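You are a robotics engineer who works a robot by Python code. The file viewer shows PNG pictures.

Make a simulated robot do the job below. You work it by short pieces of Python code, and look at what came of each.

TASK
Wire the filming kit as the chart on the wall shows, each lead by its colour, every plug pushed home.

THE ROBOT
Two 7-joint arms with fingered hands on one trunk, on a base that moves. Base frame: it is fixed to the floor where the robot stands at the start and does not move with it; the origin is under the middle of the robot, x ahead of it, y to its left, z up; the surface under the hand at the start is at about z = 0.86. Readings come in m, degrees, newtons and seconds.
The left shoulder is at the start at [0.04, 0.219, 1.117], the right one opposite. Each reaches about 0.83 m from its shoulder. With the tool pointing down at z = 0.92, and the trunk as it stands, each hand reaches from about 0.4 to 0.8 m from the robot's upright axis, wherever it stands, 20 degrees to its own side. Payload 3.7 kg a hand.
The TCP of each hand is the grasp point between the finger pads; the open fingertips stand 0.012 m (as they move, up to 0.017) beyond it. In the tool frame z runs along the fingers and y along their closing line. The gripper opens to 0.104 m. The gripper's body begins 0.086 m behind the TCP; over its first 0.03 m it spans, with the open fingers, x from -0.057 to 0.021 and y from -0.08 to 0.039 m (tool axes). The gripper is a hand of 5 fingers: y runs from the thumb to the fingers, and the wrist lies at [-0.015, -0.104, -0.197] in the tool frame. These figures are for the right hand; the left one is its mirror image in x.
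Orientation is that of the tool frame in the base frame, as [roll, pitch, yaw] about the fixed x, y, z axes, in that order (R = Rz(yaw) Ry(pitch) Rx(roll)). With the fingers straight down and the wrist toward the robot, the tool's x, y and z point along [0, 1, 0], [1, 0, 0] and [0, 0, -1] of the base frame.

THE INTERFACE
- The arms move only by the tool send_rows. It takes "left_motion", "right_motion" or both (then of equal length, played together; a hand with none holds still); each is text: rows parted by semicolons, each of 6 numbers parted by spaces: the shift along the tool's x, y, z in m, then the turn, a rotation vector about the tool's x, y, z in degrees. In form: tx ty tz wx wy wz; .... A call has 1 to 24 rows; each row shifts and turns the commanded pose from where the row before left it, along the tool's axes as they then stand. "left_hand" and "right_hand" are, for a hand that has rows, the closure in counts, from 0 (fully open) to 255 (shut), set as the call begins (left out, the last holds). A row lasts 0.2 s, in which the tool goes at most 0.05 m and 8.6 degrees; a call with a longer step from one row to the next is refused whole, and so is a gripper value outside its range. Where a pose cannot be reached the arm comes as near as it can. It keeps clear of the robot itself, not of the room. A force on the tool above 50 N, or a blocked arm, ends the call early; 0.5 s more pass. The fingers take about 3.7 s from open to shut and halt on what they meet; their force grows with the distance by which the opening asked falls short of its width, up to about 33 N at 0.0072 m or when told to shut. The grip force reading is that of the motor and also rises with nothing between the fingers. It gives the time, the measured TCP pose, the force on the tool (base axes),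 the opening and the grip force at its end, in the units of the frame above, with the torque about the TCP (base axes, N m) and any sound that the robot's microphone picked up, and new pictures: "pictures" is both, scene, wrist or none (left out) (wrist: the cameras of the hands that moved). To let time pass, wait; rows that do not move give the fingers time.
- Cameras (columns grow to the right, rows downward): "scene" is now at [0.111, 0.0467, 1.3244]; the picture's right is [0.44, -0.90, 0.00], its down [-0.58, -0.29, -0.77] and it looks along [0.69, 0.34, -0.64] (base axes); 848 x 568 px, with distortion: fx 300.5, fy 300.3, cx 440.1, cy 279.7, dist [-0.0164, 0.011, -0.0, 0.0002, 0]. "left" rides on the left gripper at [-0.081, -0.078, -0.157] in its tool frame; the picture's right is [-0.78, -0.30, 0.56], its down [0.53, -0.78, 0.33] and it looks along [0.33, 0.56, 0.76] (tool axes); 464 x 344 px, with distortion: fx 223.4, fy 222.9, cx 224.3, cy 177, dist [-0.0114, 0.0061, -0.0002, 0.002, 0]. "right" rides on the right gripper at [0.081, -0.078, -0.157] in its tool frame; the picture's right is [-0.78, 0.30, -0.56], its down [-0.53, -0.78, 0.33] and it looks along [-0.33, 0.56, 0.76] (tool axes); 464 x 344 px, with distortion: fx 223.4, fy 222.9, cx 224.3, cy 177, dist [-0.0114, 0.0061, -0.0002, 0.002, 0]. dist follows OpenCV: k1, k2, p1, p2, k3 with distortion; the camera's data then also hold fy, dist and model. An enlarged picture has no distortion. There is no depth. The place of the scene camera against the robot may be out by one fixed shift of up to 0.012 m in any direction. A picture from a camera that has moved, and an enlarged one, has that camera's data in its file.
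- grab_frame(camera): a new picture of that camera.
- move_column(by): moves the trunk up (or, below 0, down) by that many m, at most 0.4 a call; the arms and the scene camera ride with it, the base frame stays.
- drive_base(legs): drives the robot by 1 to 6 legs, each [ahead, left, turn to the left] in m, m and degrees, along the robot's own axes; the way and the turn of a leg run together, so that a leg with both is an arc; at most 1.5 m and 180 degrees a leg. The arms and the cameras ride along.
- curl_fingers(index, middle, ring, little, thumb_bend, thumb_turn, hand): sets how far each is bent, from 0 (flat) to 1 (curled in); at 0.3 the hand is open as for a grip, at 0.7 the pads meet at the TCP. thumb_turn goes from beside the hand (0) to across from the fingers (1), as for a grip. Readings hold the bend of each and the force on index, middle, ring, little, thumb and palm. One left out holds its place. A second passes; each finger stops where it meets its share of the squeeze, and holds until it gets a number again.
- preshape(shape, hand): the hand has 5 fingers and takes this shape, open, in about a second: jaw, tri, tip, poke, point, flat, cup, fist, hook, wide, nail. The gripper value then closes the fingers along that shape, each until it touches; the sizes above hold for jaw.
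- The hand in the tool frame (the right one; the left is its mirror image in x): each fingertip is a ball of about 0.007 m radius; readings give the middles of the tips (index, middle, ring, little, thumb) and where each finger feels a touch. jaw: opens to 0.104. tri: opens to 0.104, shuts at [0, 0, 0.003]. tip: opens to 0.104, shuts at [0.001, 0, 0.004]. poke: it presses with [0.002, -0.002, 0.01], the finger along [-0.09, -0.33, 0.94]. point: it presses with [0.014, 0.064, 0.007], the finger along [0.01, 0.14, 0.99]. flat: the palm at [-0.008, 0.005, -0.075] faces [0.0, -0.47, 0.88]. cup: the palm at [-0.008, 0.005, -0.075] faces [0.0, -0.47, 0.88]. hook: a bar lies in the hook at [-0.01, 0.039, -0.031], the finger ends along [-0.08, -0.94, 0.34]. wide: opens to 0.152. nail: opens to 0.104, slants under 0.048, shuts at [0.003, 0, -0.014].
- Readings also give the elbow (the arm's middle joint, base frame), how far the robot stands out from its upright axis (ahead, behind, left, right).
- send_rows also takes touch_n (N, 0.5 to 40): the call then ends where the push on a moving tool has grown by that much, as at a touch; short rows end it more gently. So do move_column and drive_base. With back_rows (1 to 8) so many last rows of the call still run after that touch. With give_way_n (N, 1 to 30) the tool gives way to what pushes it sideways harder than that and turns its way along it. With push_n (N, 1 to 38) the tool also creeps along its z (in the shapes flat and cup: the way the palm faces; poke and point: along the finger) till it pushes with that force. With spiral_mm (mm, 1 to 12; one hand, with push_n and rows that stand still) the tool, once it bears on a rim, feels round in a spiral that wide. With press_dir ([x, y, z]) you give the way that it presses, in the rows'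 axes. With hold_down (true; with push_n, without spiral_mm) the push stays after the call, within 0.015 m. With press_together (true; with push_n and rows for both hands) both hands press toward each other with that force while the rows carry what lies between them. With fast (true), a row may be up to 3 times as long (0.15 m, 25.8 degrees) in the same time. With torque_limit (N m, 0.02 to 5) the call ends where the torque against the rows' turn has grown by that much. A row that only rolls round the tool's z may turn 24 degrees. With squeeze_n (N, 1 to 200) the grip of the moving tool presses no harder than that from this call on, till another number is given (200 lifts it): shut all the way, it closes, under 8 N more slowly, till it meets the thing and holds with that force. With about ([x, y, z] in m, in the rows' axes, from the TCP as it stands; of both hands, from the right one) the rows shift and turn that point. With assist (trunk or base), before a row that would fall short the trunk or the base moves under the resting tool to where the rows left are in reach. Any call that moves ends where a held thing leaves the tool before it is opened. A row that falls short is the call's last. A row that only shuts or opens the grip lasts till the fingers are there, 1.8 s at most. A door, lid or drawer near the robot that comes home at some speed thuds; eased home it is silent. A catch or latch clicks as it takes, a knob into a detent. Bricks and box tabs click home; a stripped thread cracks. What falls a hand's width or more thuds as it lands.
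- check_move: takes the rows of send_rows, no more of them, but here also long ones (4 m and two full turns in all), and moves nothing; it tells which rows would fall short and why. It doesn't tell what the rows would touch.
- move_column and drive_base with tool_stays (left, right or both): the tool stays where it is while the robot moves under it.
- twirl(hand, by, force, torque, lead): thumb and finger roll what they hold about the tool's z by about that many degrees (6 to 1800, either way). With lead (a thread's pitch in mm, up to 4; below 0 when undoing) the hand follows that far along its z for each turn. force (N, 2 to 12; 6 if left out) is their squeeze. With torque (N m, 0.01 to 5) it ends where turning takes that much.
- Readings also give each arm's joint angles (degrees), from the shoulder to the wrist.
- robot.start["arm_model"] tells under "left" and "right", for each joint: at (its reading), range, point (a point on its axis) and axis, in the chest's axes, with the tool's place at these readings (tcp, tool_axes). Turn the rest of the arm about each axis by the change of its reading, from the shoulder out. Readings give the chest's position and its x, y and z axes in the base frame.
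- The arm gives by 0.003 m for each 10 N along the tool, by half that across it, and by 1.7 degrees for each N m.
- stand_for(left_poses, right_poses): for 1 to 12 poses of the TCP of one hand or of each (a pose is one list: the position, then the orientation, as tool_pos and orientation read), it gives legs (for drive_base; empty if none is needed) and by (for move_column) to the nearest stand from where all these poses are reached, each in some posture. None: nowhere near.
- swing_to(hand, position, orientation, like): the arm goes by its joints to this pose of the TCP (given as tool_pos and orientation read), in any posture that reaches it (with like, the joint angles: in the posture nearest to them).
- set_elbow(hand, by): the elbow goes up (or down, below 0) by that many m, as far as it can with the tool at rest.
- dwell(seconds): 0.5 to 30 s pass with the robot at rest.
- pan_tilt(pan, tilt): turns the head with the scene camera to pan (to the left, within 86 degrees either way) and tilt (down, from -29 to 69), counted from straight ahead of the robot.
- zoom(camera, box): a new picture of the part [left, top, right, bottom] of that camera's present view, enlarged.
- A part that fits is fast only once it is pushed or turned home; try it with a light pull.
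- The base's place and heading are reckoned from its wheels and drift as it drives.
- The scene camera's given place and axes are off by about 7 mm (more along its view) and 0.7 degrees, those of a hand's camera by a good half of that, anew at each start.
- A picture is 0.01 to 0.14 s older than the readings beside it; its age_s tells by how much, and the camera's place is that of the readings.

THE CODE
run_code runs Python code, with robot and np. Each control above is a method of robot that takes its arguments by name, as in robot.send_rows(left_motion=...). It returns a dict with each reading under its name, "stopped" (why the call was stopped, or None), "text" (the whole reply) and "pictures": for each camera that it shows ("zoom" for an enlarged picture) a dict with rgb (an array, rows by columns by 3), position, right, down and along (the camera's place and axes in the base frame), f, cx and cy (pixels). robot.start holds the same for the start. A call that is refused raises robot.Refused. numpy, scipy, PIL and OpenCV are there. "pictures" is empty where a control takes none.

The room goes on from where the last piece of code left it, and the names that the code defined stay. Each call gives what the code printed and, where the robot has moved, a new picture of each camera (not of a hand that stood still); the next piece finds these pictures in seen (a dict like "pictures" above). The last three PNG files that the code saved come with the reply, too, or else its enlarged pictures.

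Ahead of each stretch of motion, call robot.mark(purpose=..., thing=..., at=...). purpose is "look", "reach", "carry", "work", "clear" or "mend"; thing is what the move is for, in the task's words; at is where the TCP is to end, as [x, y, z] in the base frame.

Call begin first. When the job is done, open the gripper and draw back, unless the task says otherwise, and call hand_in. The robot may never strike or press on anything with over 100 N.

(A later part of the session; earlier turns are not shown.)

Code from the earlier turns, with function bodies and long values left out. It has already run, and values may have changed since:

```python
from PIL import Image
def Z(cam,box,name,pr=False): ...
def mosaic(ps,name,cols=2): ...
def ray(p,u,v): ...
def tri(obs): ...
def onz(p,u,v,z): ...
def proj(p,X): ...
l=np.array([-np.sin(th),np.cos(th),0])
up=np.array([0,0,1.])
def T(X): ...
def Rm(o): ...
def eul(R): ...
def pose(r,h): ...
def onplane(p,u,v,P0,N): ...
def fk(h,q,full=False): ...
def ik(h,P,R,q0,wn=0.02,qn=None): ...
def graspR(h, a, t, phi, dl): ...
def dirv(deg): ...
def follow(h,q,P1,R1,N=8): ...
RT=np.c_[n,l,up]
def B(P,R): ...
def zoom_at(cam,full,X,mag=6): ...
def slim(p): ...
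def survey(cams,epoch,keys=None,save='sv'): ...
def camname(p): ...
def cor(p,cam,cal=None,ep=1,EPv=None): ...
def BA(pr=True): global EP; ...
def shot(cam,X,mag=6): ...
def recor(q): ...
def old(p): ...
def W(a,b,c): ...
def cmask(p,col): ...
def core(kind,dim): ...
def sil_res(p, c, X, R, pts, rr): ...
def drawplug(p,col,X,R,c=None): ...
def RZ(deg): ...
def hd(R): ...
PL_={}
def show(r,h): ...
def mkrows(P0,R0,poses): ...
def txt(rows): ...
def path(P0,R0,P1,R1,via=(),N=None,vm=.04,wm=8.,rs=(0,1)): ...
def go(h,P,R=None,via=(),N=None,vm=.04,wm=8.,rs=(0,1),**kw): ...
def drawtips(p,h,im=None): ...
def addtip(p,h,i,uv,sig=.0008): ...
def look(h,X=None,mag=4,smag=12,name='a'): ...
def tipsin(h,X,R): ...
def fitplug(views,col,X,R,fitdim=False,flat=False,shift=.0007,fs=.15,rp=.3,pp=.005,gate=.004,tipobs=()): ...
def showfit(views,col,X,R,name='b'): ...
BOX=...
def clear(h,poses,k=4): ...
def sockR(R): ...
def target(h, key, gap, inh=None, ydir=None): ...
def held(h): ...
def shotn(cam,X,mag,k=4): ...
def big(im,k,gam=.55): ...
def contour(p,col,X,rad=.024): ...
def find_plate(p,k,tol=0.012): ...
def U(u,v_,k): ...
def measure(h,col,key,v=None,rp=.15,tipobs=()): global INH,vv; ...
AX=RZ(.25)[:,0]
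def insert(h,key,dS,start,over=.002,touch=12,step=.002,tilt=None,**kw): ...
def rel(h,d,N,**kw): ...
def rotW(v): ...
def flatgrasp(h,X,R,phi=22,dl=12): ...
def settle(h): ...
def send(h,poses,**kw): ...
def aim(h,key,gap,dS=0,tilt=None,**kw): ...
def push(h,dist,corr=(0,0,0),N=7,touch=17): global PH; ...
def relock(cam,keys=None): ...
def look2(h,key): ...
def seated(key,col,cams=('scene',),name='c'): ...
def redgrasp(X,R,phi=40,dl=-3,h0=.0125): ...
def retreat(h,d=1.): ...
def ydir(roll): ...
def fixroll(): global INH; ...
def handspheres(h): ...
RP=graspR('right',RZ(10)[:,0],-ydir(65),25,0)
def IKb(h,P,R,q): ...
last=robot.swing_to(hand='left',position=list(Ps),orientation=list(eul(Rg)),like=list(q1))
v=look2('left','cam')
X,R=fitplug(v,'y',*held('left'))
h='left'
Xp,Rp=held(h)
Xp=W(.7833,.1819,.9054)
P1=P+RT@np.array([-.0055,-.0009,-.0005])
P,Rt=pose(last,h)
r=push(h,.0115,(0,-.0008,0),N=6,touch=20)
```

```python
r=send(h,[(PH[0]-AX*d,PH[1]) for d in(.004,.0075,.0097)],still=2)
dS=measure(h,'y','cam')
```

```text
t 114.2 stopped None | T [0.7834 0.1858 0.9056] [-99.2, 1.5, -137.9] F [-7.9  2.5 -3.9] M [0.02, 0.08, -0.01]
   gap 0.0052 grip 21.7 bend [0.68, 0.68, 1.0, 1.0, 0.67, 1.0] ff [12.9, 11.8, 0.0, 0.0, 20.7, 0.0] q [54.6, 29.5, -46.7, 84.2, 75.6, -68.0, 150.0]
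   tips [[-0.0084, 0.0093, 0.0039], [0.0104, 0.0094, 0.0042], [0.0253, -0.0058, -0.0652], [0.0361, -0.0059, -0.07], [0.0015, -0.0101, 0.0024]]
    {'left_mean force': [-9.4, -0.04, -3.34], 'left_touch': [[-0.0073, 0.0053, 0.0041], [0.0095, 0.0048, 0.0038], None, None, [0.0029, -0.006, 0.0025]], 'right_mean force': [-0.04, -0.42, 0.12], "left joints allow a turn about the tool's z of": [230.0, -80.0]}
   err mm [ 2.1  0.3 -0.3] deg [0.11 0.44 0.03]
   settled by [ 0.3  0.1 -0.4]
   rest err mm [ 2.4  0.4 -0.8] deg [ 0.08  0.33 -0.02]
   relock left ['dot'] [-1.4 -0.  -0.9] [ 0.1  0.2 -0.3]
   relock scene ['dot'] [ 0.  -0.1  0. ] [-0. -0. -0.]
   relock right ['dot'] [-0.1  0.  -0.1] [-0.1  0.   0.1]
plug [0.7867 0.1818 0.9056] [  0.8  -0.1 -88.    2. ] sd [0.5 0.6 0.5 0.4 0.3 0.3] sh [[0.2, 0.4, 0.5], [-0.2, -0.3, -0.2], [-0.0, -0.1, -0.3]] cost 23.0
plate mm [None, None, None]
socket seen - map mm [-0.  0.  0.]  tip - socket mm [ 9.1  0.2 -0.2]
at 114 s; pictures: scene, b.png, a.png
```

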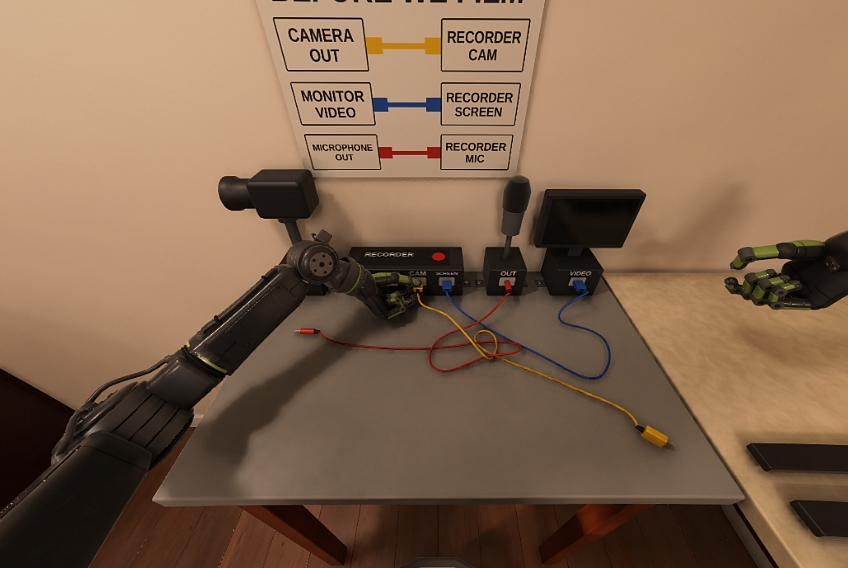

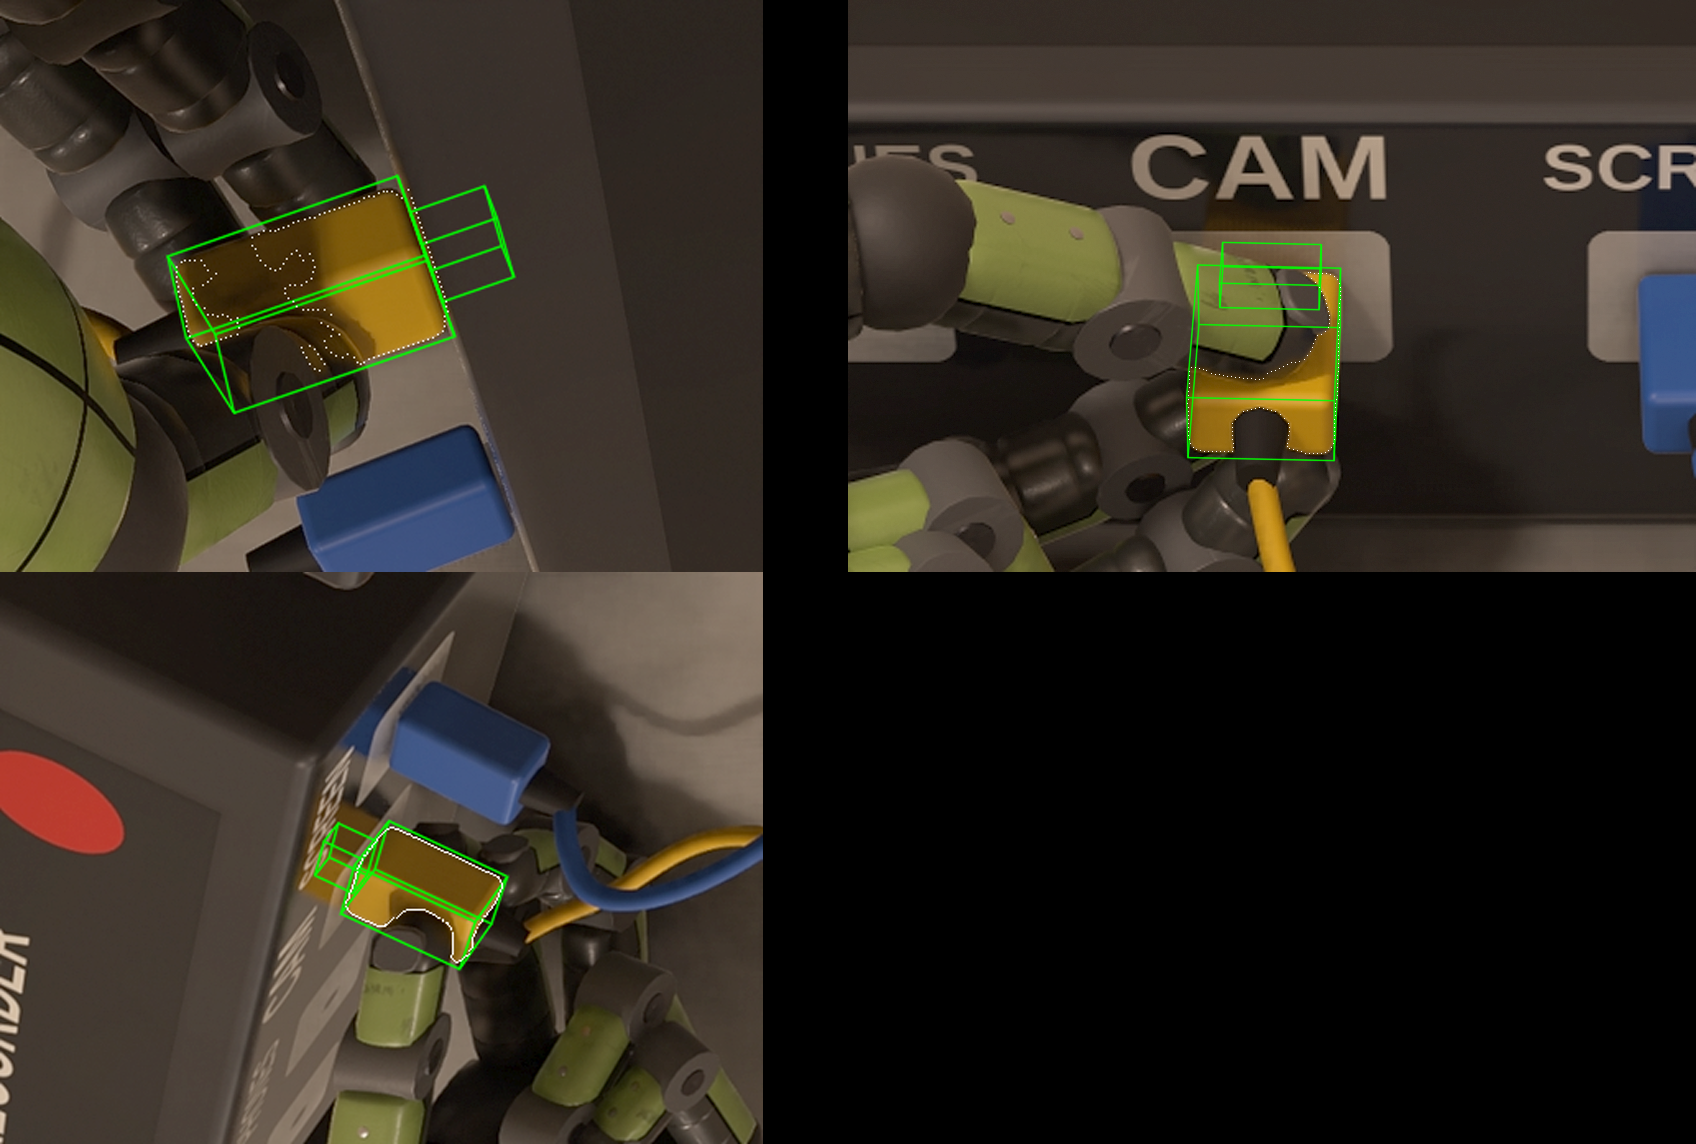

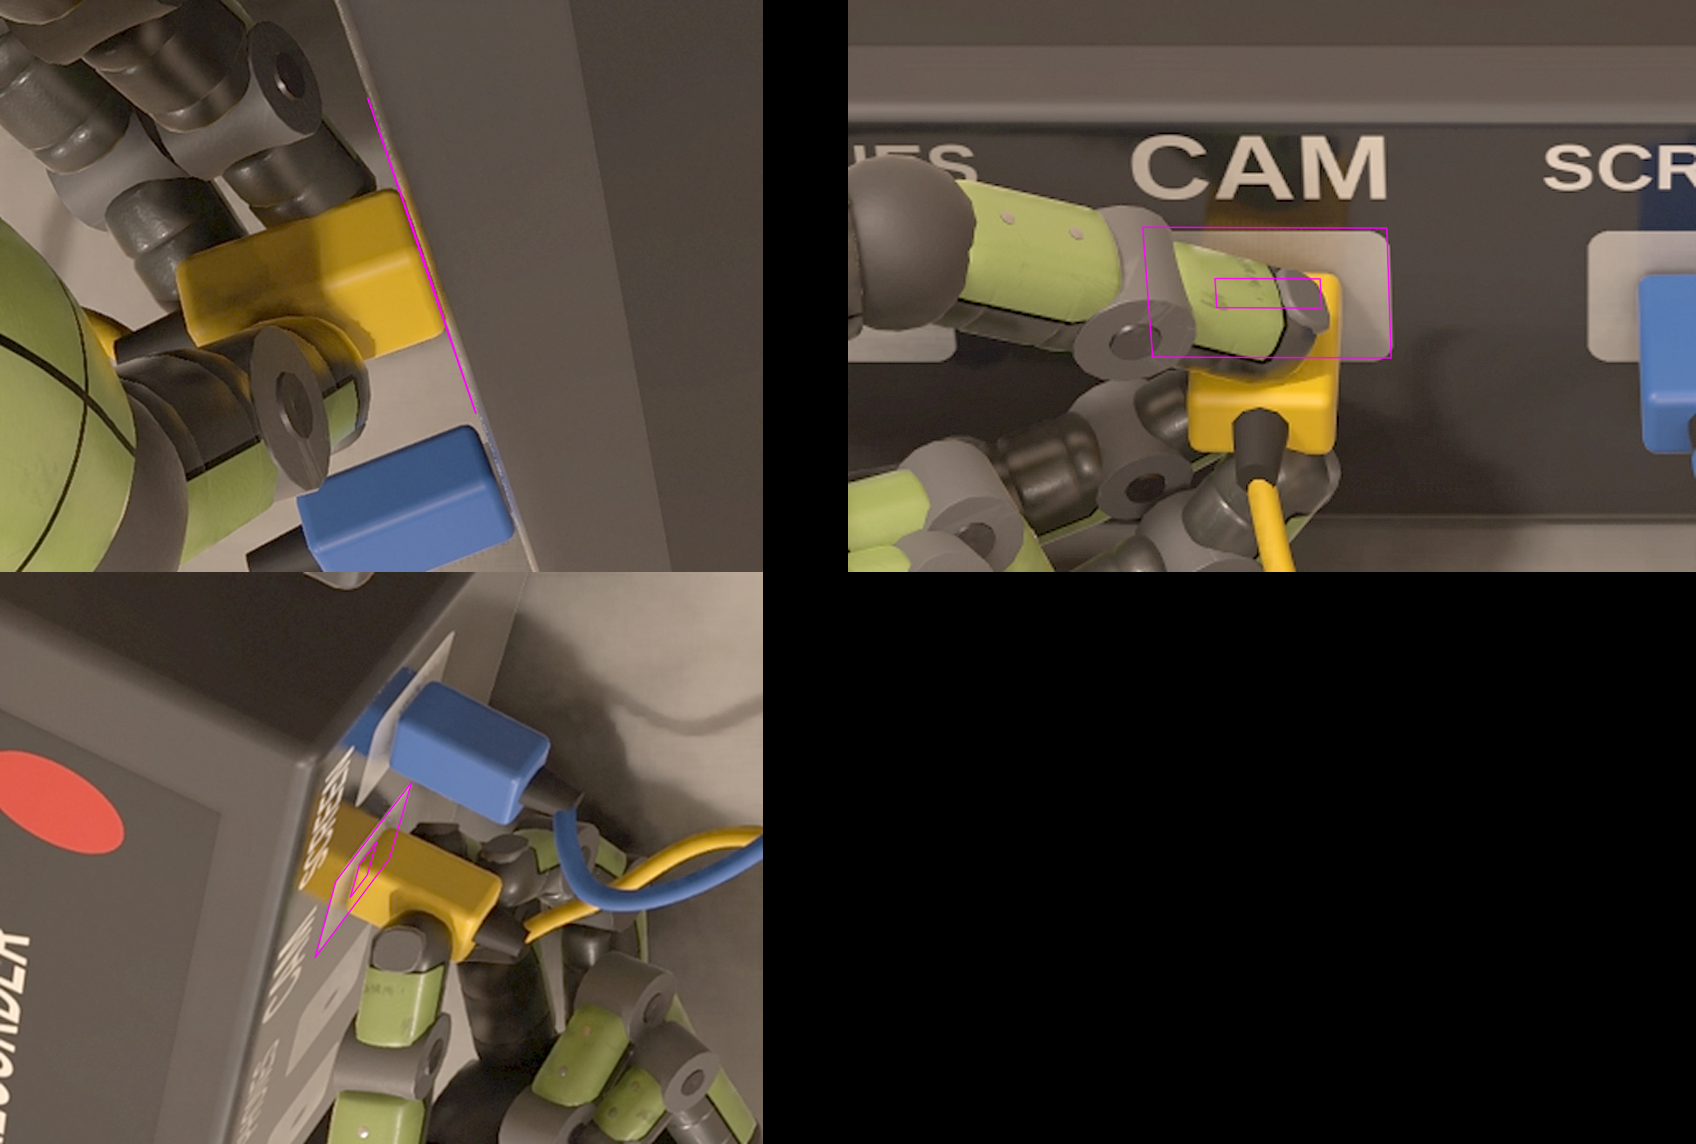

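```python
r=rel(h,-AX*.0068-up*.0014+l*.0006,N=3,still=2)
print(T(np.array(last['left_mean force'])))
dS=measure(h,'y','cam')
```

```text
t 115.3 stopped None | T [0.7821 0.1853 0.9063] [-98.7, 1.8, -137.5] F [4.1 0.7 0. ] M [0.01, 0.05, 0.06]
   gap 0.0047 grip 22.5 bend [0.67, 0.68, 1.0, 1.0, 0.67, 1.0] ff [11.9, 9.9, 0.0, 0.0, 19.0, 0.1] q [53.9, 30.1, -46.5, 85.9, 75.1, -67.4, 150.9]
   tips [[-0.0077, 0.0096, 0.0046], [0.0104, 0.0094, 0.0042], [0.0253, -0.0058, -0.0652], [0.0361, -0.0059, -0.07], [-0.0003, -0.0111, 0.0024]]
    {'left_mean force': [2.58, 2.03, -0.09], 'left_touch': [[-0.0078, 0.0059, 0.0042], [0.0085, 0.0046, 0.0034], None, None, [-0.0006, -0.0057, 0.0026]], 'right_mean force': [-0.18, 0.01, 0.39], "left joints allow a turn about the tool's z of": [360.0, -90.0]}
   err mm [ 5.2 -1.2  2.5] deg [-0.31 -0.37  0.44]
   settled by [-1.4  0.2 -1.2]
   rest err mm [ 3.8 -1.   1.3] deg [-0.25 -0.42  0.22]
[ 3.085   1.1226 -0.09  ]
   relock left ['dot'] [ 0.1  0.2 -0.5] [0.1 0.1 0. ]
   relock scene ['dot'] [ 0.  -0.1  0. ] [-0.  -0.  -0.1]
   relock right ['mic', 'dot'] [ 0.  -0.  -0.2] [-0.5 -0.2  0.1]
plug [0.7865 0.1813 0.9058] [  0.6  -1.2 -88.2   1.4] sd [0.5 0.6 0.5 0.3 0.3 0.3] sh [[0.3, -0.0, 0.2], [-0.2, 0.1, -0.1], [-0.1, -0.1, -0.1]] cost 15.4
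plate mm [None, None, None]
socket seen - map mm [-0. -0. -0.]  tip - socket mm [ 8.9 -0.3 -0.5]
at 115 s; pictures: scene, b.png, a.png
```

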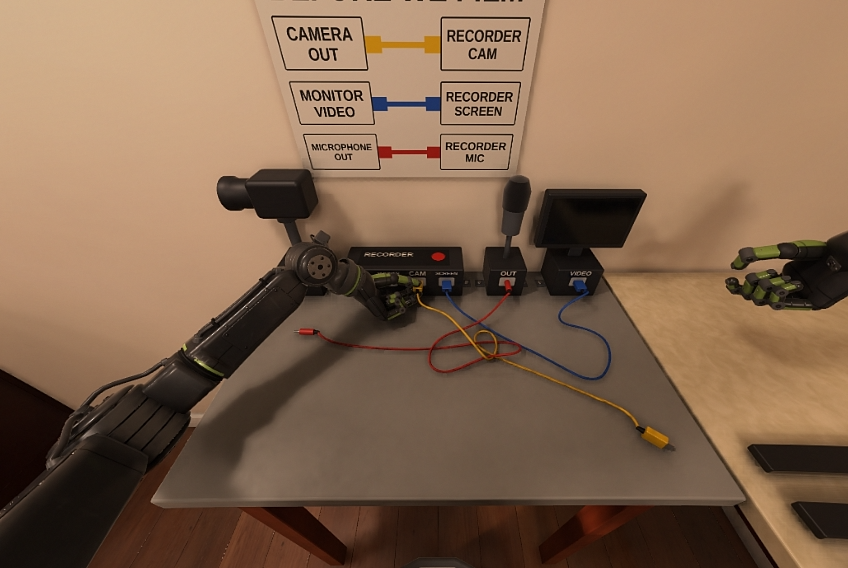

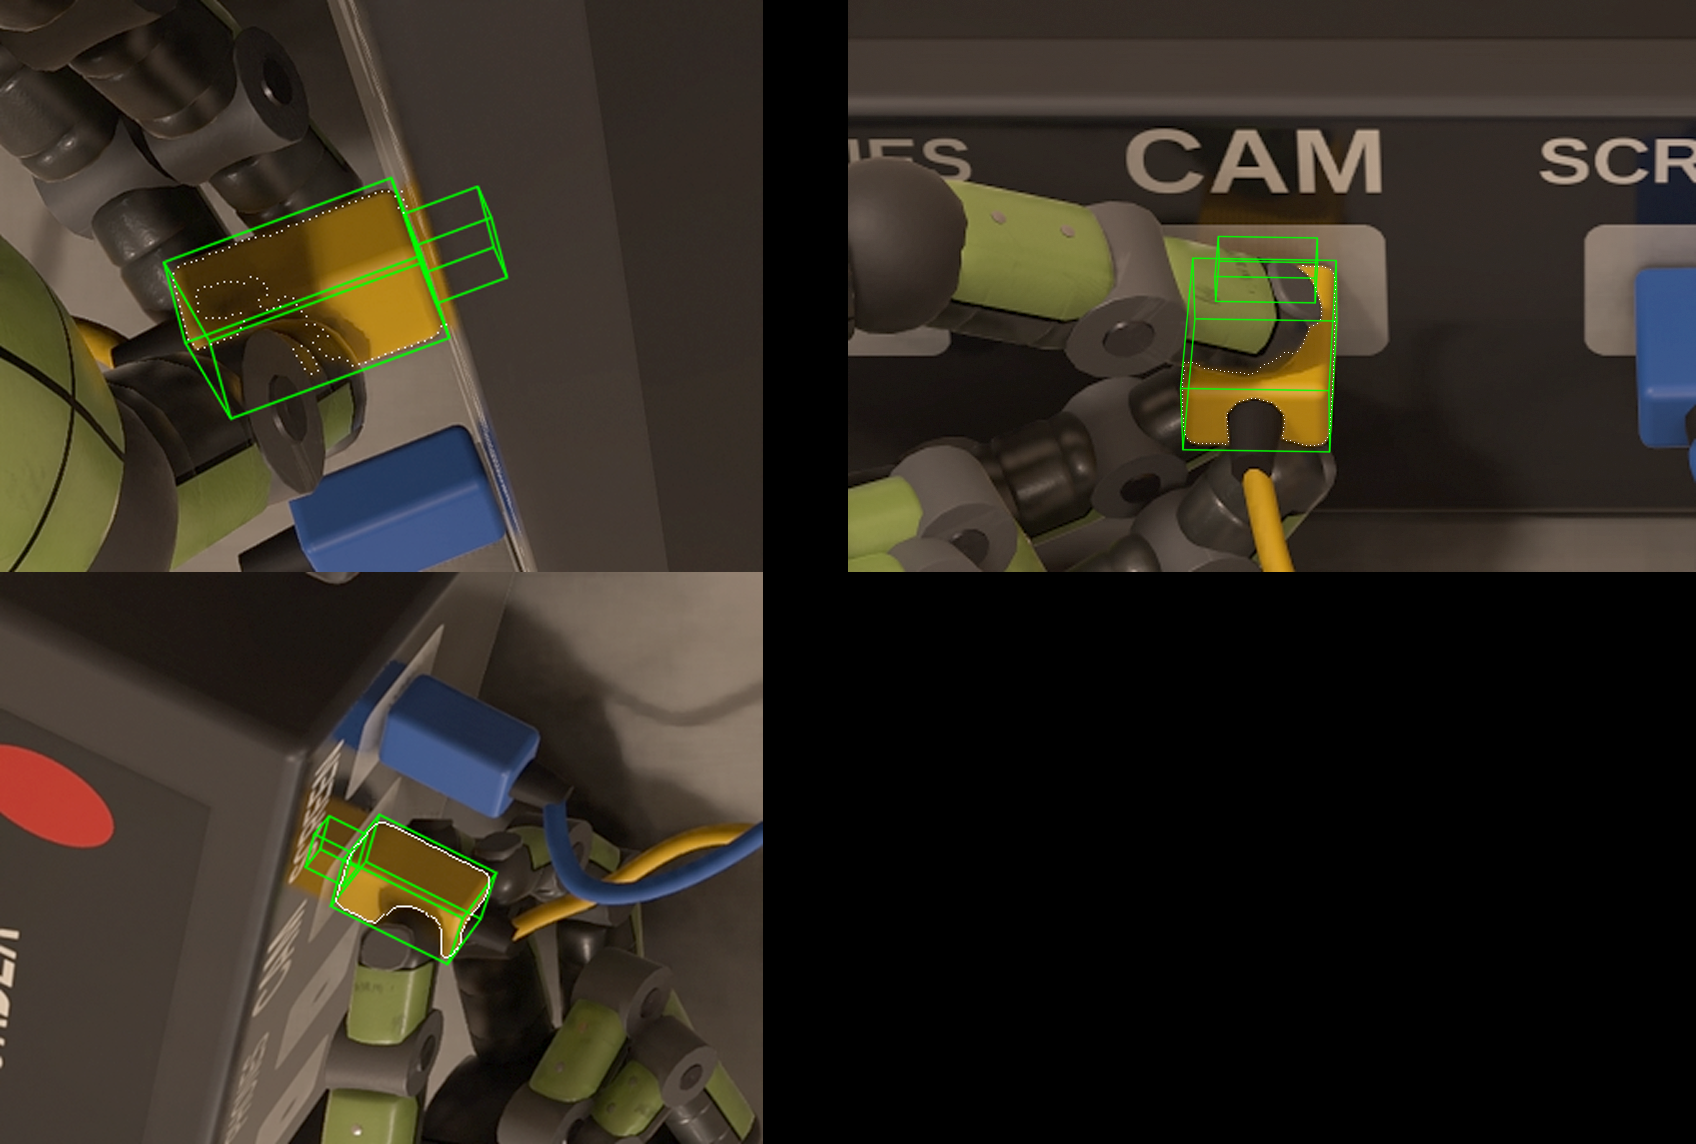

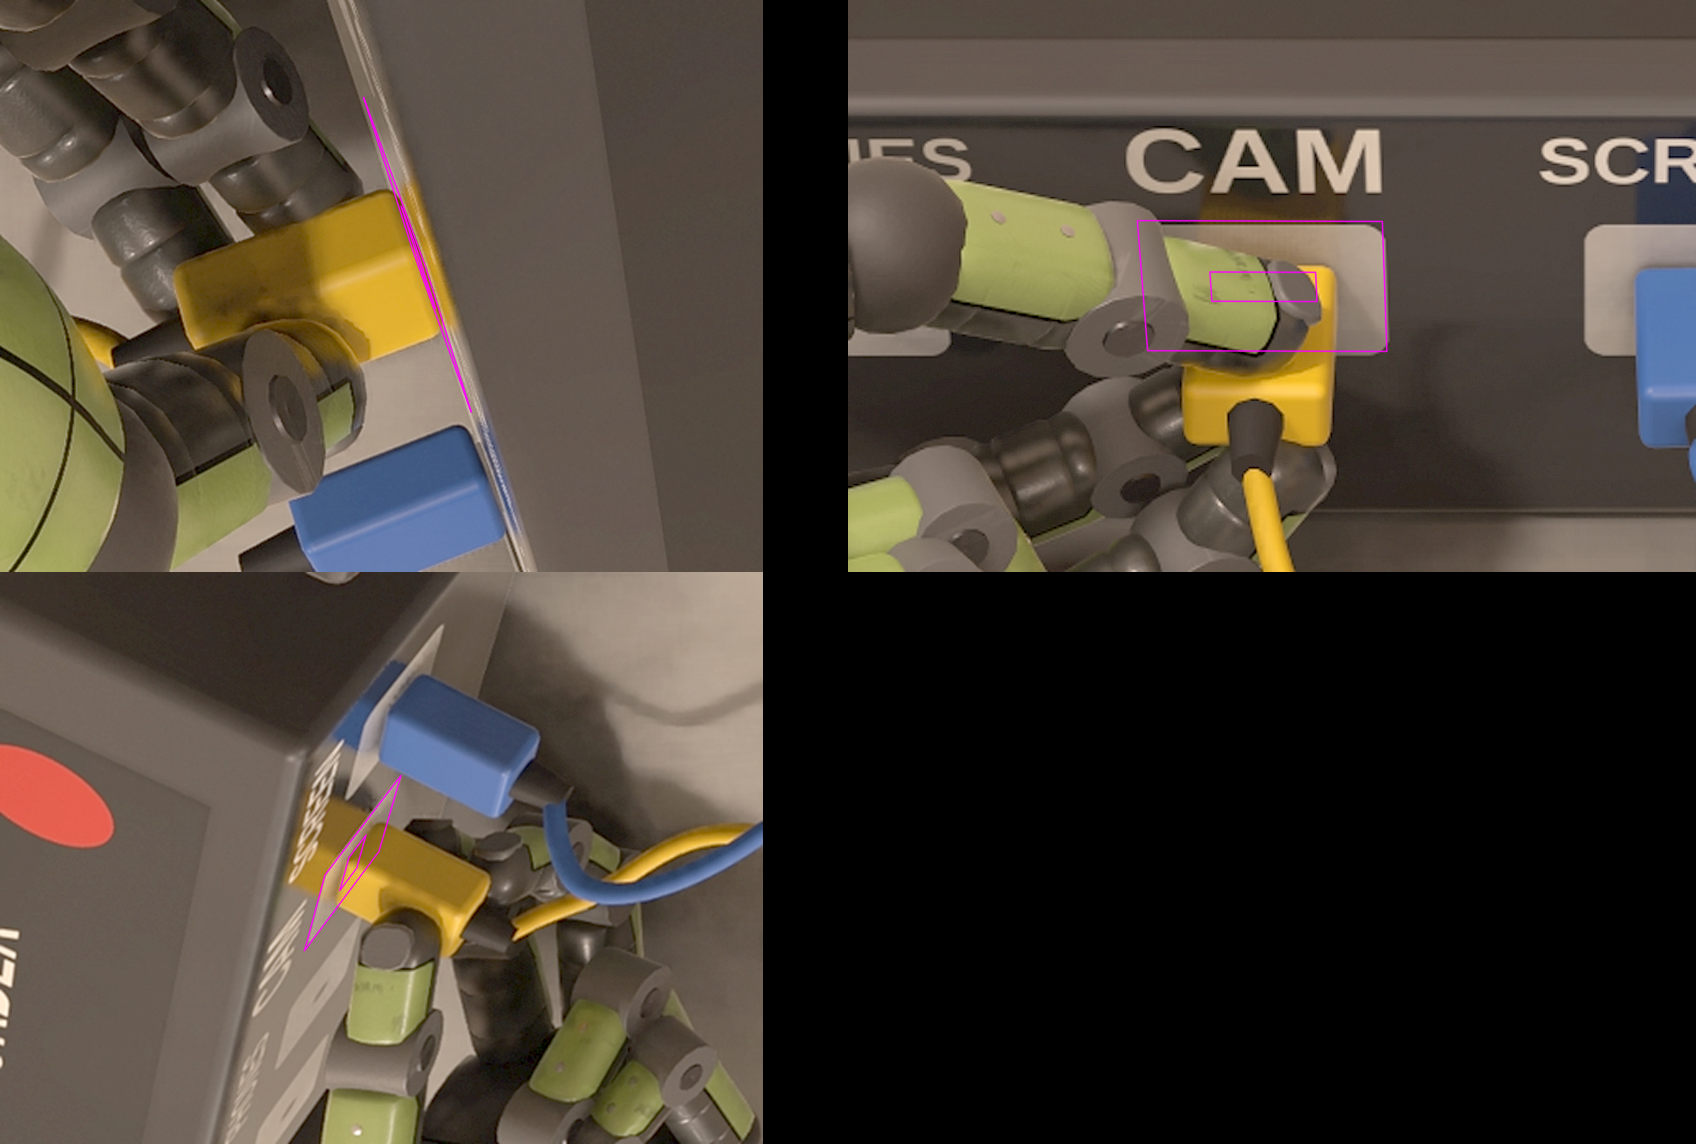

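```python
print(PL_['rA'],T(PL_['rA'][0]),hd(PL_['rA'][1]))
print(BOX)
X,R=PL_['rA']
v=[relock('scene')(shotn('scene',X,14,2))]
X,R=fitplug(v,'r',X,R,flat=True,gate=.01);print(T(X),hd(R),fitplug.sd)
showfit(v,'r',X,R)
p=robot.zoom(camera='scene',box=[280,230,700,470])['pictures']['zoom'];Image.fromarray(p['rgb']).save('c.png')
```

```text
(array([0.5329, 0.5944, 0.8667]), array([[-0.2871, -0.9574, -0.0312],
       [ 0.9579, -0.2868, -0.0153],
       [ 0.0057, -0.0343,  0.9994]])) [0.6919 0.3982 0.8667] [88.5  0.3 -2.  88. ]
{'table': ([0.41, -0.9, 0], [0.9, 0.51, 0.859]), 'wall': ([0.894, -2, 0], [1, 2, 3]), 'rec': ([0.8, 0.085, 0], [0.9, 0.34, 0.938]), 'micb': ([0.802, -0.05, 0], [0.9, 0.025, 0.938]), 'mic': ([0.826, -0.038, 1.0], [0.875, 0.01, 1.12]), 'micp': ([0.843, -0.021, 0], [0.857, -0.007, 1.0]), 'monb': ([0.802, -0.22, 0], [0.9, -0.118, 0.938]), 'mon': ([0.845, -0.265, 0.95], [0.88, -0.07, 1.085]), 'camb': ([0.799, 0.395, 0], [0.9, 0.487, 0.938]), 'camera': ([0.81, 0.38, 1.04], [0.89, 0.57, 1.125]), 'camp': ([0.835, 0.43, 0], [0.86, 0.455, 1.05])}
   relock scene ['dot'] [ 0.  -0.1  0. ] [-0.  -0.  -0.1]
[0.6914 0.3979 0.867 ] [88.4  0.3 -2.  88. ] [1.4 1.8 2.1 0.1 0.1 0.4]
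at 115 s; pictures: b.png, c.png
```

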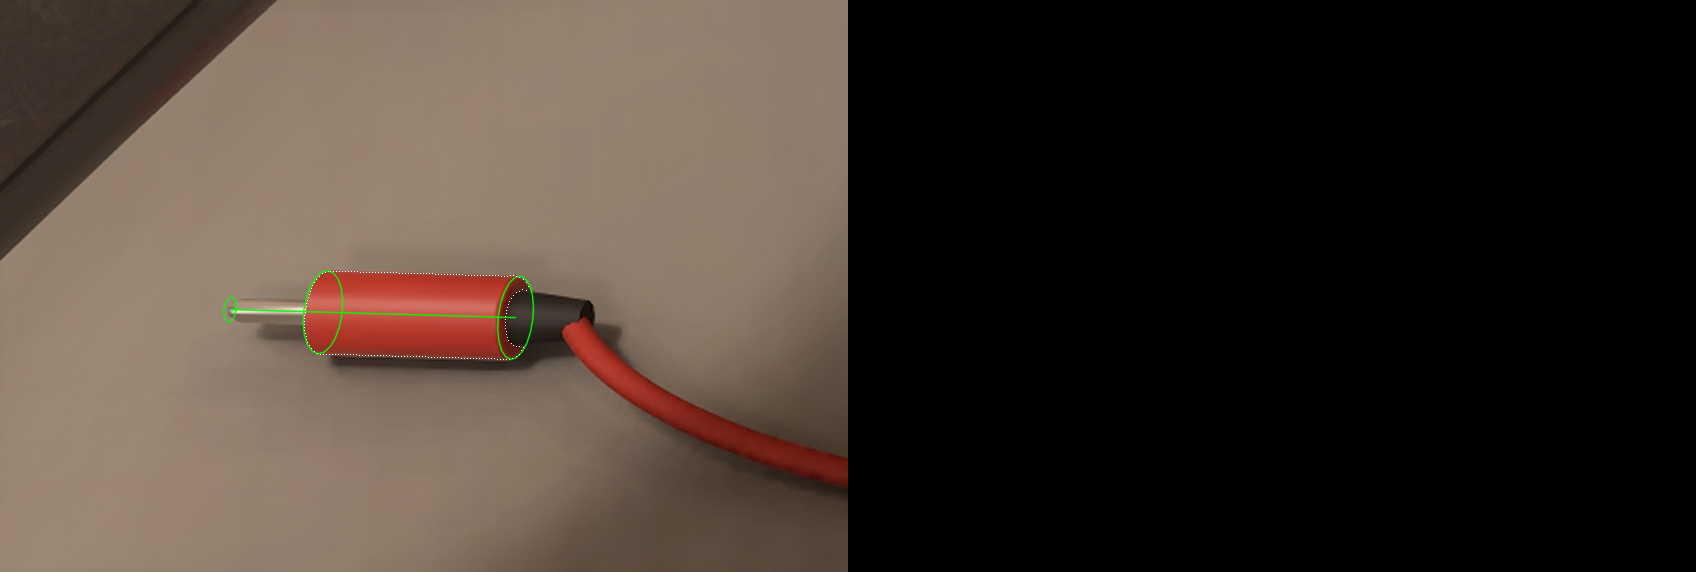

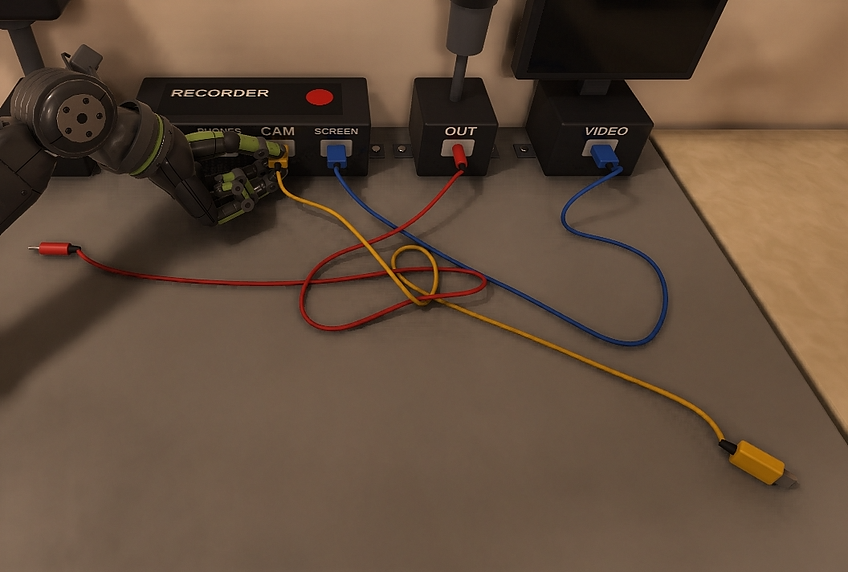

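```python
PL_['rA']=(X,R)
BOX['yplug']=([.755,.170,.895],[.80,.194,.913]);BOX['bplug']=([.755,.108,.895],[.80,.132,.913])
Mi=RT@np.diag([1,-1,1])@RT.T
RPL=Mi@RP@np.diag([-1,1,1]);PPL=W(.64,.60,1.04)
print('RP axes',(RT.T@RP).T.round(2))
rt=retreat('left')
pl=rt+path(*rt[-1],PPL,RPL,via=[rt[-1][0]+RT@np.array([-.05,.02,.06]),W(.66,.42,1.04)],vm=.046)
yp=BOX.pop('yplug');clear('left',pl,6);BOX['yplug']=yp
send('left',pl,check=True)
Pg,Rg=redgrasp(X,R,phi=0,dl=0,h0=0);Ppre=Pg+up*.028
P,Rt=pose(last,'right')
pr=path(P,Rt,Ppre,Rg,via=[W(.64,.05,1.04),W(.68,.39,1.02)],vm=.046,rs=(0,.85))
clear('right',pr,6);send('right',pr,check=True)
q=np.array(last['right_joint angles'])
for p_ in pr[::3]+pr[-1:]: q=IKb('right',*p_,q)
inh=(np.array([.007,0,-.0135]),np.diag([1.,-1,-1]))
for roll in(45,50,55,60,65):
    P1,R1=target('right','mic',0,inh=inh,ydir=ydir(roll));print(roll,T(P1));clear('right',[(P1,R1)],5)
    q2=q
    for p_ in path(Ppre,Rg,P1+AX*.008,R1,N=4)[:-1]:
        c=np.array(last['chest position']);Rc_=np.array(last['chest axes']).T;q2,e=ik('right',Rc_.T@(p_[0]-c),Rc_.T@p_[1],q2)
    IKb('right',P1+AX*.008,R1,q2)
print([j['range'] for j in robot.start['arm_model']['right']['joints']] if 'joints' in robot.start['arm_model']['right'] else robot.start['arm_model']['right'].keys())
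```

```text
RP axes [[ 0.96 -0.22  0.18]
 [ 0.07 -0.41 -0.91]
 [ 0.27  0.88 -0.38]]
clearance [(('pip', 'table'), (0.0041, 0)), (('index', 'rec'), (0.0148, 0)), (('knuckles', 'table'), (0.0175, 0)), (('cam', 'camera'), (0.0176, 0)), (('thumb', 'rec'), (0.0193, 0)), (('middle', 'table'), (0.0199, 0))]
14 every row is in reach
left fingertips at the last pose, as now bent (base frame): [[0.427, 0.773, 1.031], [0.412, 0.764, 1.029], [0.363, 0.802, 1.065], [0.351, 0.799, 1.066], [0.421, 0.762, 1.05]]
clearance [(('index', 'table'), (0.0415, 18)), (('thumb', 'table'), (0.0435, 18)), (('ring', 'table'), (0.0485, 18)), (('middle', 'table'), (0.0485, 18)), (('index', 'camb'), (0.0565, 18)), (('knuckles', 'rec'), (0.075, 18))]
19 right hand would fall short: row 15, 16, 17, 18 (row 15: the arm would meet the other arm; short by 0.035 m and 8.0 degrees; no clear posture reaches the last pose from here; it does with the base 0.071 m ahead and 0.071 to the left; with assist the robot looks for a place from which the rows are in reach)
right fingertips at the last pose, as now bent (base frame): [[0.55, 0.6, 0.904], [0.532, 0.583, 0.938], [0.533, 0.565, 0.945], [0.534, 0.554, 0.952], [0.514, 0.589, 0.906]]
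right [109.  79. -96.  81. -63.  86. -78.] 0.0 elbow [ 0.2976 -0.3909  1.1393] wrist [ 0.5826 -0.4013  1.2087]
right [110.  72. -95. 102. -71.  79. -67.] 0.0 elbow [ 0.331  -0.3792  1.1537] wrist [ 0.5874 -0.2531  1.2207]
right [111.  54. -96. 109. -80.  75. -57.] 0.0 elbow [ 0.4111 -0.3282  1.1871] wrist [ 0.592  -0.1006  1.227 ]
right [112.  29. -97. 103. -88.  75. -55.] 0.0 elbow [ 0.4892 -0.2186  1.2211] wrist [0.5946 0.0553 1.2238]
right [ 112.    2. -100.   84.  -93.   77.  -66.] 0.0 elbow [ 0.5184 -0.0729  1.2293] wrist [0.5928 0.2098 1.2038]
right [ 108.  -21. -106.   59.  -98.   75.  -86.] 0.0 elbow [0.4978 0.0495 1.2004] wrist [0.5846 0.3271 1.1611]
right [  85.  -23.  -90.   56. -132.   80.  -96.] 31.6 elbow [0.5047 0.0589 1.0899] wrist [0.5779 0.3431 1.0838]
right [  85.  -23.  -90.   56. -132.   80.  -96.] 31.6 elbow [0.5047 0.0589 1.0898] wrist [0.5779 0.3431 1.0838]
45 [0.7791 0.3153 0.896 ]
clearance [(('index', 'rec'), (-0.0034, 0)), (('thumb', 'rec'), (0.0068, 0)), (('cam', 'wall'), (0.0074, 0)), (('bracket', 'wall'), (0.0174, 0)), (('middle', 'rec'), (0.0188, 0))]
right [ 89. -23. -90.  17. -85.  81. -51.] 28.0 elbow [0.5059 0.0589 1.1108] wrist [0.7441 0.2302 1.1067]
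50 [0.7791 0.3161 0.8969]
clearance [(('index', 'rec'), (-0.0034, 0)), (('thumb', 'rec'), (0.0068, 0)), (('cam', 'wall'), (0.0073, 0)), (('bracket', 'wall'), (0.0173, 0)), (('middle', 'rec'), (0.0188, 0))]
right [ 88. -23. -90.  14. -81.  79. -54.] 20.1 elbow [0.5058 0.0589 1.1082] wrist [0.7514 0.2194 1.1018]
55 [0.7791 0.3169 0.8978]
clearance [(('index', 'rec'), (-0.0034, 0)), (('thumb', 'rec'), (0.0069, 0)), (('cam', 'wall'), (0.0073, 0)), (('bracket', 'wall'), (0.0173, 0)), (('index', 'table'), (0.018, 0))]
right [ 88. -23. -90.  11. -77.  77. -57.] 13.1 elbow [0.5057 0.0589 1.1049] wrist [0.7584 0.2077 1.0954]
60 [0.7791 0.3175 0.8988]
clearance [(('index', 'rec'), (-0.0034, 0)), (('thumb', 'rec'), (0.0069, 0)), (('cam', 'wall'), (0.0073, 0)), (('index', 'table'), (0.0142, 0)), (('bracket', 'wall'), (0.0173, 0))]
right [ 87. -23. -88.   9. -74.  75. -61.] 6.9 elbow [0.5055 0.0589 1.1008] wrist [0.7649 0.1954 1.0874]
65 [0.7791 0.318  0.8998]
clearance [(('index', 'rec'), (-0.0034, 0)), (('thumb', 'rec'), (0.007, 0)), (('cam', 'wall'), (0.0072, 0)), (('index', 'table'), (0.0105, 0)), (('wrist', 'rec'), (0.0161, 0))]
right [ 86. -22. -84.   8. -73.  74. -65.] 1.7 elbow [0.5071 0.055  1.0961] wrist [0.7707 0.1827 1.0778]
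dict_keys(['at', 'range', 'point', 'axis', 'slides', 'tcp', 'tool_axes'])
at 115 s; pictures: scene
```

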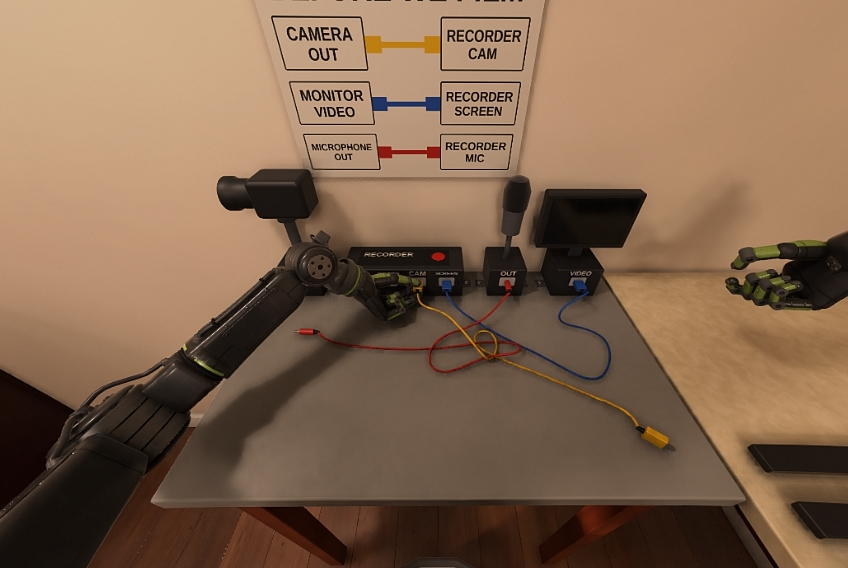

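```python
print(robot.start['arm_model']['right']['range'])
c=np.array(last['chest position']);Rc_=np.array(last['chest axes']).T
def ikq(h,P,R,q): return ik(h,Rc_.T@(P-c),Rc_.T@R,q)
P0,R0=pose(last,'right')
for phi in(8,12,16,20):
    _,Rg=redgrasp(X,R,phi=phi,dl=0,h0=0);a=R[:,0]
    Pg=X-a*.004-Rg@np.array([.003,0,-.0145]);Ppre=Pg+up*.028
    pr=path(P0,R0,Ppre,Rg,via=[W(.64,.05,1.04),W(.68,.39,1.02)],vm=.046,rs=(0,.85))
    q=np.array(last['right_joint angles'])
    for p_ in pr: q,e=ikq('right',*p_,q)
    print('--- phi',phi,T(Pg));q=IKb('right',Pg,Rg,q);clear('right',[(Pg,Rg)],5)
    y=-Rg[:,1];inh=(Rg.T@(X-Pg),Rg.T@np.c_[a,y,np.cross(a,y)])
    for roll in(20,30,40,50,60):
        P1,R1=target('right','mic',0,inh=inh,ydir=ydir(roll));print(roll,end=' ');clear('right',[(P1,R1)],4)
        q2=q
        for p_ in path(Ppre,Rg,P1+AX*.008,R1,N=4)[:-1]: q2,e=ikq('right',*p_,q2)
        IKb('right',P1+AX*.008,R1,q2)
```

```text
[[-66.0, 170.0], [-23.0, 147.0], [-147.0, 147.0], [2.0, 144.0], [-164.0, 164.0], [-115.0, 115.0], [-172.0, 172.0]]
--- phi 8 [0.6913 0.3929 0.8522]
right [  79.  -23.  -90.   54. -137.   74.  -92.] 11.1 elbow [0.5003 0.059  1.0602] wrist [0.5825 0.3403 1.0446]
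clearance [(('index', 'table'), (0.0058, 0)), (('thumb', 'table'), (0.0072, 0)), (('ring', 'table'), (0.0081, 0)), (('middle', 'table'), (0.0106, 0)), (('knuckles', 'table'), (0.0515, 0))]
20 clearance [(('index', 'rec'), (0.0053, 0)), (('thumb', 'rec'), (0.0084, 0)), (('middle', 'rec'), (0.0208, 0)), (('cam', 'camera'), (0.0271, 0))]
right [  89.  -23.  -90.   30. -107.   92.  -34.] 63.9 elbow [0.5059 0.0589 1.1108] wrist [0.6965 0.282  1.1077]
30 clearance [(('index', 'rec'), (0.0052, 0)), (('thumb', 'rec'), (0.0083, 0)), (('middle', 'rec'), (0.0208, 0)), (('cam', 'wall'), (0.0285, 0))]
right [  89.  -23.  -90.   27. -100.   86.  -36.] 42.9 elbow [0.5059 0.0589 1.1119] wrist [0.7111 0.2686 1.1093]
40 clearance [(('index', 'rec'), (0.0052, 0)), (('thumb', 'rec'), (0.0083, 0)), (('middle', 'rec'), (0.0208, 0)), (('index', 'table'), (0.0258, 0))]
right [ 89. -23. -90.  22. -93.  81. -40.] 23.2 elbow [0.5059 0.0589 1.1107] wrist [0.7266 0.2522 1.107 ]
50 clearance [(('index', 'rec'), (0.0052, 0)), (('thumb', 'rec'), (0.0083, 0)), (('middle', 'rec'), (0.0208, 0)), (('index', 'table'), (0.0216, 0))]
right [ 88. -23. -90.  17. -86.  75. -46.] 5.7 elbow [0.5058 0.0589 1.1069] wrist [0.7426 0.2321 1.0998]
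60 clearance [(('index', 'rec'), (0.0052, 0)), (('thumb', 'rec'), (0.0084, 0)), (('index', 'table'), (0.0139, 0)), (('middle', 'rec'), (0.0208, 0))]
right [  81.  -16.  -67.   29. -104.   74.  -44.] 0.0 elbow [0.5192 0.0203 1.0741] wrist [0.7484 0.2032 1.0854]
--- phi 12 [0.6913 0.3939 0.8521]
right [  78.  -23.  -90.   54. -137.   71.  -91.] 1.5 elbow [0.5    0.059  1.0587] wrist [0.5849 0.3395 1.0418]
clearance [(('ring', 'table'), (0.0059, 0)), (('index', 'table'), (0.0059, 0)), (('thumb', 'table'), (0.007, 0)), (('middle', 'table'), (0.0096, 0)), (('knuckles', 'table'), (0.0487, 0))]
20 clearance [(('index', 'rec'), (0.0064, 0)), (('thumb', 'rec'), (0.0091, 0)), (('middle', 'rec'), (0.0217, 0)), (('cam', 'camera'), (0.0285, 0))]
right [  89.  -23.  -90.   32. -110.   91.  -31.] 58.4 elbow [0.5058 0.0589 1.1086] wrist [0.6904 0.287  1.1044]
30 clearance [(('index', 'rec'), (0.0064, 0)), (('thumb', 'rec'), (0.0091, 0)), (('middle', 'rec'), (0.0217, 0)), (('index', 'table'), (0.0304, 0))]
right [  89.  -23.  -90.   28. -103.   85.  -32.] 37.1 elbow [0.5059 0.0589 1.1102] wrist [0.705  0.2745 1.1066]
40 clearance [(('index', 'rec'), (0.0064, 0)), (('thumb', 'rec'), (0.0091, 0)), (('middle', 'rec'), (0.0217, 0)), (('index', 'table'), (0.0259, 0))]
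right [ 89. -23. -90.  24. -96.  79. -35.] 17.0 elbow [0.5058 0.0589 1.1095] wrist [0.7206 0.2588 1.1049]
50 clearance [(('index', 'rec'), (0.0064, 0)), (('thumb', 'rec'), (0.0091, 0)), (('index', 'table'), (0.0216, 0)), (('middle', 'rec'), (0.0217, 0))]
right [  83.  -23.  -64.   21. -117.   79.  -41.] 0.0 elbow [0.5055 0.057  1.0884] wrist [0.7359 0.2386 1.0983]
60 clearance [(('index', 'rec'), (0.0064, 0)), (('thumb', 'rec'), (0.0092, 0)), (('index', 'table'), (0.0139, 0)), (('middle', 'rec'), (0.0217, 0))]
right [  76.  -15.  -58.   37. -118.   76.  -37.] 0.0 elbow [0.5174 0.013  1.0509] wrist [0.736  0.2061 1.0838]
--- phi 16 [0.6913 0.395  0.8522]
right [  92.  -23. -110.   57. -118.   58.  -78.] 0.0 elbow [0.5065 0.0577 1.1169] wrist [0.5849 0.3291 1.0376]
clearance [(('ring', 'table'), (0.0036, 0)), (('index', 'table'), (0.006, 0)), (('thumb', 'table'), (0.0067, 0)), (('middle', 'table'), (0.0085, 0)), (('knuckles', 'table'), (0.0455, 0))]
20 clearance [(('index', 'rec'), (0.007, 0)), (('thumb', 'rec'), (0.0099, 0)), (('middle', 'rec'), (0.0226, 0)), (('cam', 'camera'), (0.0296, 0))]
right [  88.  -23.  -90.   34. -113.   91.  -27.] 53.4 elbow [0.5057 0.0589 1.1061] wrist [0.6839 0.292  1.1004]
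30 clearance [(('index', 'rec'), (0.007, 0)), (('thumb', 'rec'), (0.0099, 0)), (('middle', 'rec'), (0.0226, 0)), (('index', 'table'), (0.0305, 0))]
right [  88.  -23.  -90.   30. -106.   84.  -28.] 31.9 elbow [0.5058 0.0589 1.1081] wrist [0.6983 0.2804 1.1032]
40 clearance [(('index', 'rec'), (0.007, 0)), (('thumb', 'rec'), (0.0099, 0)), (('middle', 'rec'), (0.0226, 0)), (('index', 'table'), (0.026, 0))]
right [  88.  -23.  -90.   26. -100.   78.  -31.] 11.5 elbow [0.5058 0.0589 1.1078] wrist [0.7138 0.2658 1.1023]
50 clearance [(('index', 'rec'), (0.007, 0)), (('thumb', 'rec'), (0.0099, 0)), (('index', 'table'), (0.0216, 0)), (('middle', 'rec'), (0.0225, 0))]
right [ 87. -18. -89.  31. -95.  72. -30.] 0.0 elbow [0.5168 0.0339 1.1026] wrist [0.7238 0.2418 1.0956]
60 clearance [(('index', 'rec'), (0.007, 0)), (('thumb', 'rec'), (0.0099, 0)), (('index', 'table'), (0.0139, 0)), (('middle', 'rec'), (0.0225, 0))]
right [ 85. -10. -87.  43. -93.  64. -27.] 0.0 elbow [ 0.5297 -0.0102  1.0886] wrist [0.7239 0.2097 1.0816]
--- phi 20 [0.6914 0.396  0.8523]
right [  94.  -22. -114.   61. -117.   53.  -71.] 0.0 elbow [0.5101 0.0498 1.1272] wrist [0.5846 0.3174 1.0325]
clearance [(('ring', 'table'), (0.0012, 0)), (('index', 'table'), (0.006, 0)), (('thumb', 'table'), (0.0064, 0)), (('middle', 'table'), (0.0074, 0)), (('knuckles', 'table'), (0.0422, 0))]
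20 clearance [(('index', 'rec'), (0.0075, 0)), (('thumb', 'rec'), (0.0106, 0)), (('middle', 'rec'), (0.0233, 0)), (('cam', 'camera'), (0.0305, 0))]
right [  87.  -23.  -90.   35. -116.   90.  -23.] 49.0 elbow [0.5056 0.0589 1.1031] wrist [0.677  0.297  1.0958]
30 clearance [(('index', 'rec'), (0.0075, 0)), (('thumb', 'rec'), (0.0106, 0)), (('middle', 'rec'), (0.0233, 0)), (('index', 'table'), (0.0305, 0))]
right [  88.  -23.  -90.   32. -110.   84.  -24.] 27.5 elbow [0.5057 0.0589 1.1055] wrist [0.6911 0.2863 1.0992]
40 clearance [(('index', 'rec'), (0.0075, 0)), (('thumb', 'rec'), (0.0106, 0)), (('middle', 'rec'), (0.0233, 0)), (('index', 'table'), (0.026, 0))]
right [  88.  -23.  -90.   28. -103.   77.  -26.] 6.7 elbow [0.5057 0.0589 1.1058] wrist [0.7064 0.2729 1.099 ]
50 clearance [(('index', 'rec'), (0.0075, 0)), (('thumb', 'rec'), (0.0106, 0)), (('index', 'table'), (0.0214, 0)), (('middle', 'rec'), (0.0233, 0))]
right [ 89. -16. -95.  37. -94.  68. -22.] 0.0 elbow [0.5209 0.0235 1.1084] wrist [0.712  0.2456 1.0924]
60 clearance [(('index', 'rec'), (0.0075, 0)), (('thumb', 'rec'), (0.0107, 0)), (('index', 'table'), (0.0138, 0)), (('middle', 'rec'), (0.0233, 0))]
right [ 87.  -9. -92.  47. -93.  60. -19.] 0.0 elbow [ 0.5319 -0.0168  1.0974] wrist [0.7121 0.2141 1.0791]
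at 115 s; pictures: none, as the robot has not moved
```

```python
P,Rt=pose(last,'right')
v=look('right',P+Rt@np.array([.003,0,-.018]),mag=5,smag=9)
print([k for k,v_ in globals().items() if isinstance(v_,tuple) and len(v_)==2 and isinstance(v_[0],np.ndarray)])
print(T(PL_['yB'][0]),hd(PL_['yB'][1]))
Py,Ry=flatgrasp('left',*PL_['yB'],phi=22.5,dl=11)
q=np.array(last['left_joint angles'])
for p_ in pl+path(PPL,RPL,Py+up*.03,Ry,via=[W(.6,.3,1.05),Py+up*.15]): q,e=ikq('left',*p_,q)
IKb('left',Py,Ry,q)
```

```text
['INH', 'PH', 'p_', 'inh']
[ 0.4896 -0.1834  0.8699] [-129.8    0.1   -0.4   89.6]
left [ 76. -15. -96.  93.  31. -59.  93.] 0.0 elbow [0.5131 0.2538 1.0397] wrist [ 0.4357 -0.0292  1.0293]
at 115 s; pictures: a.png
```

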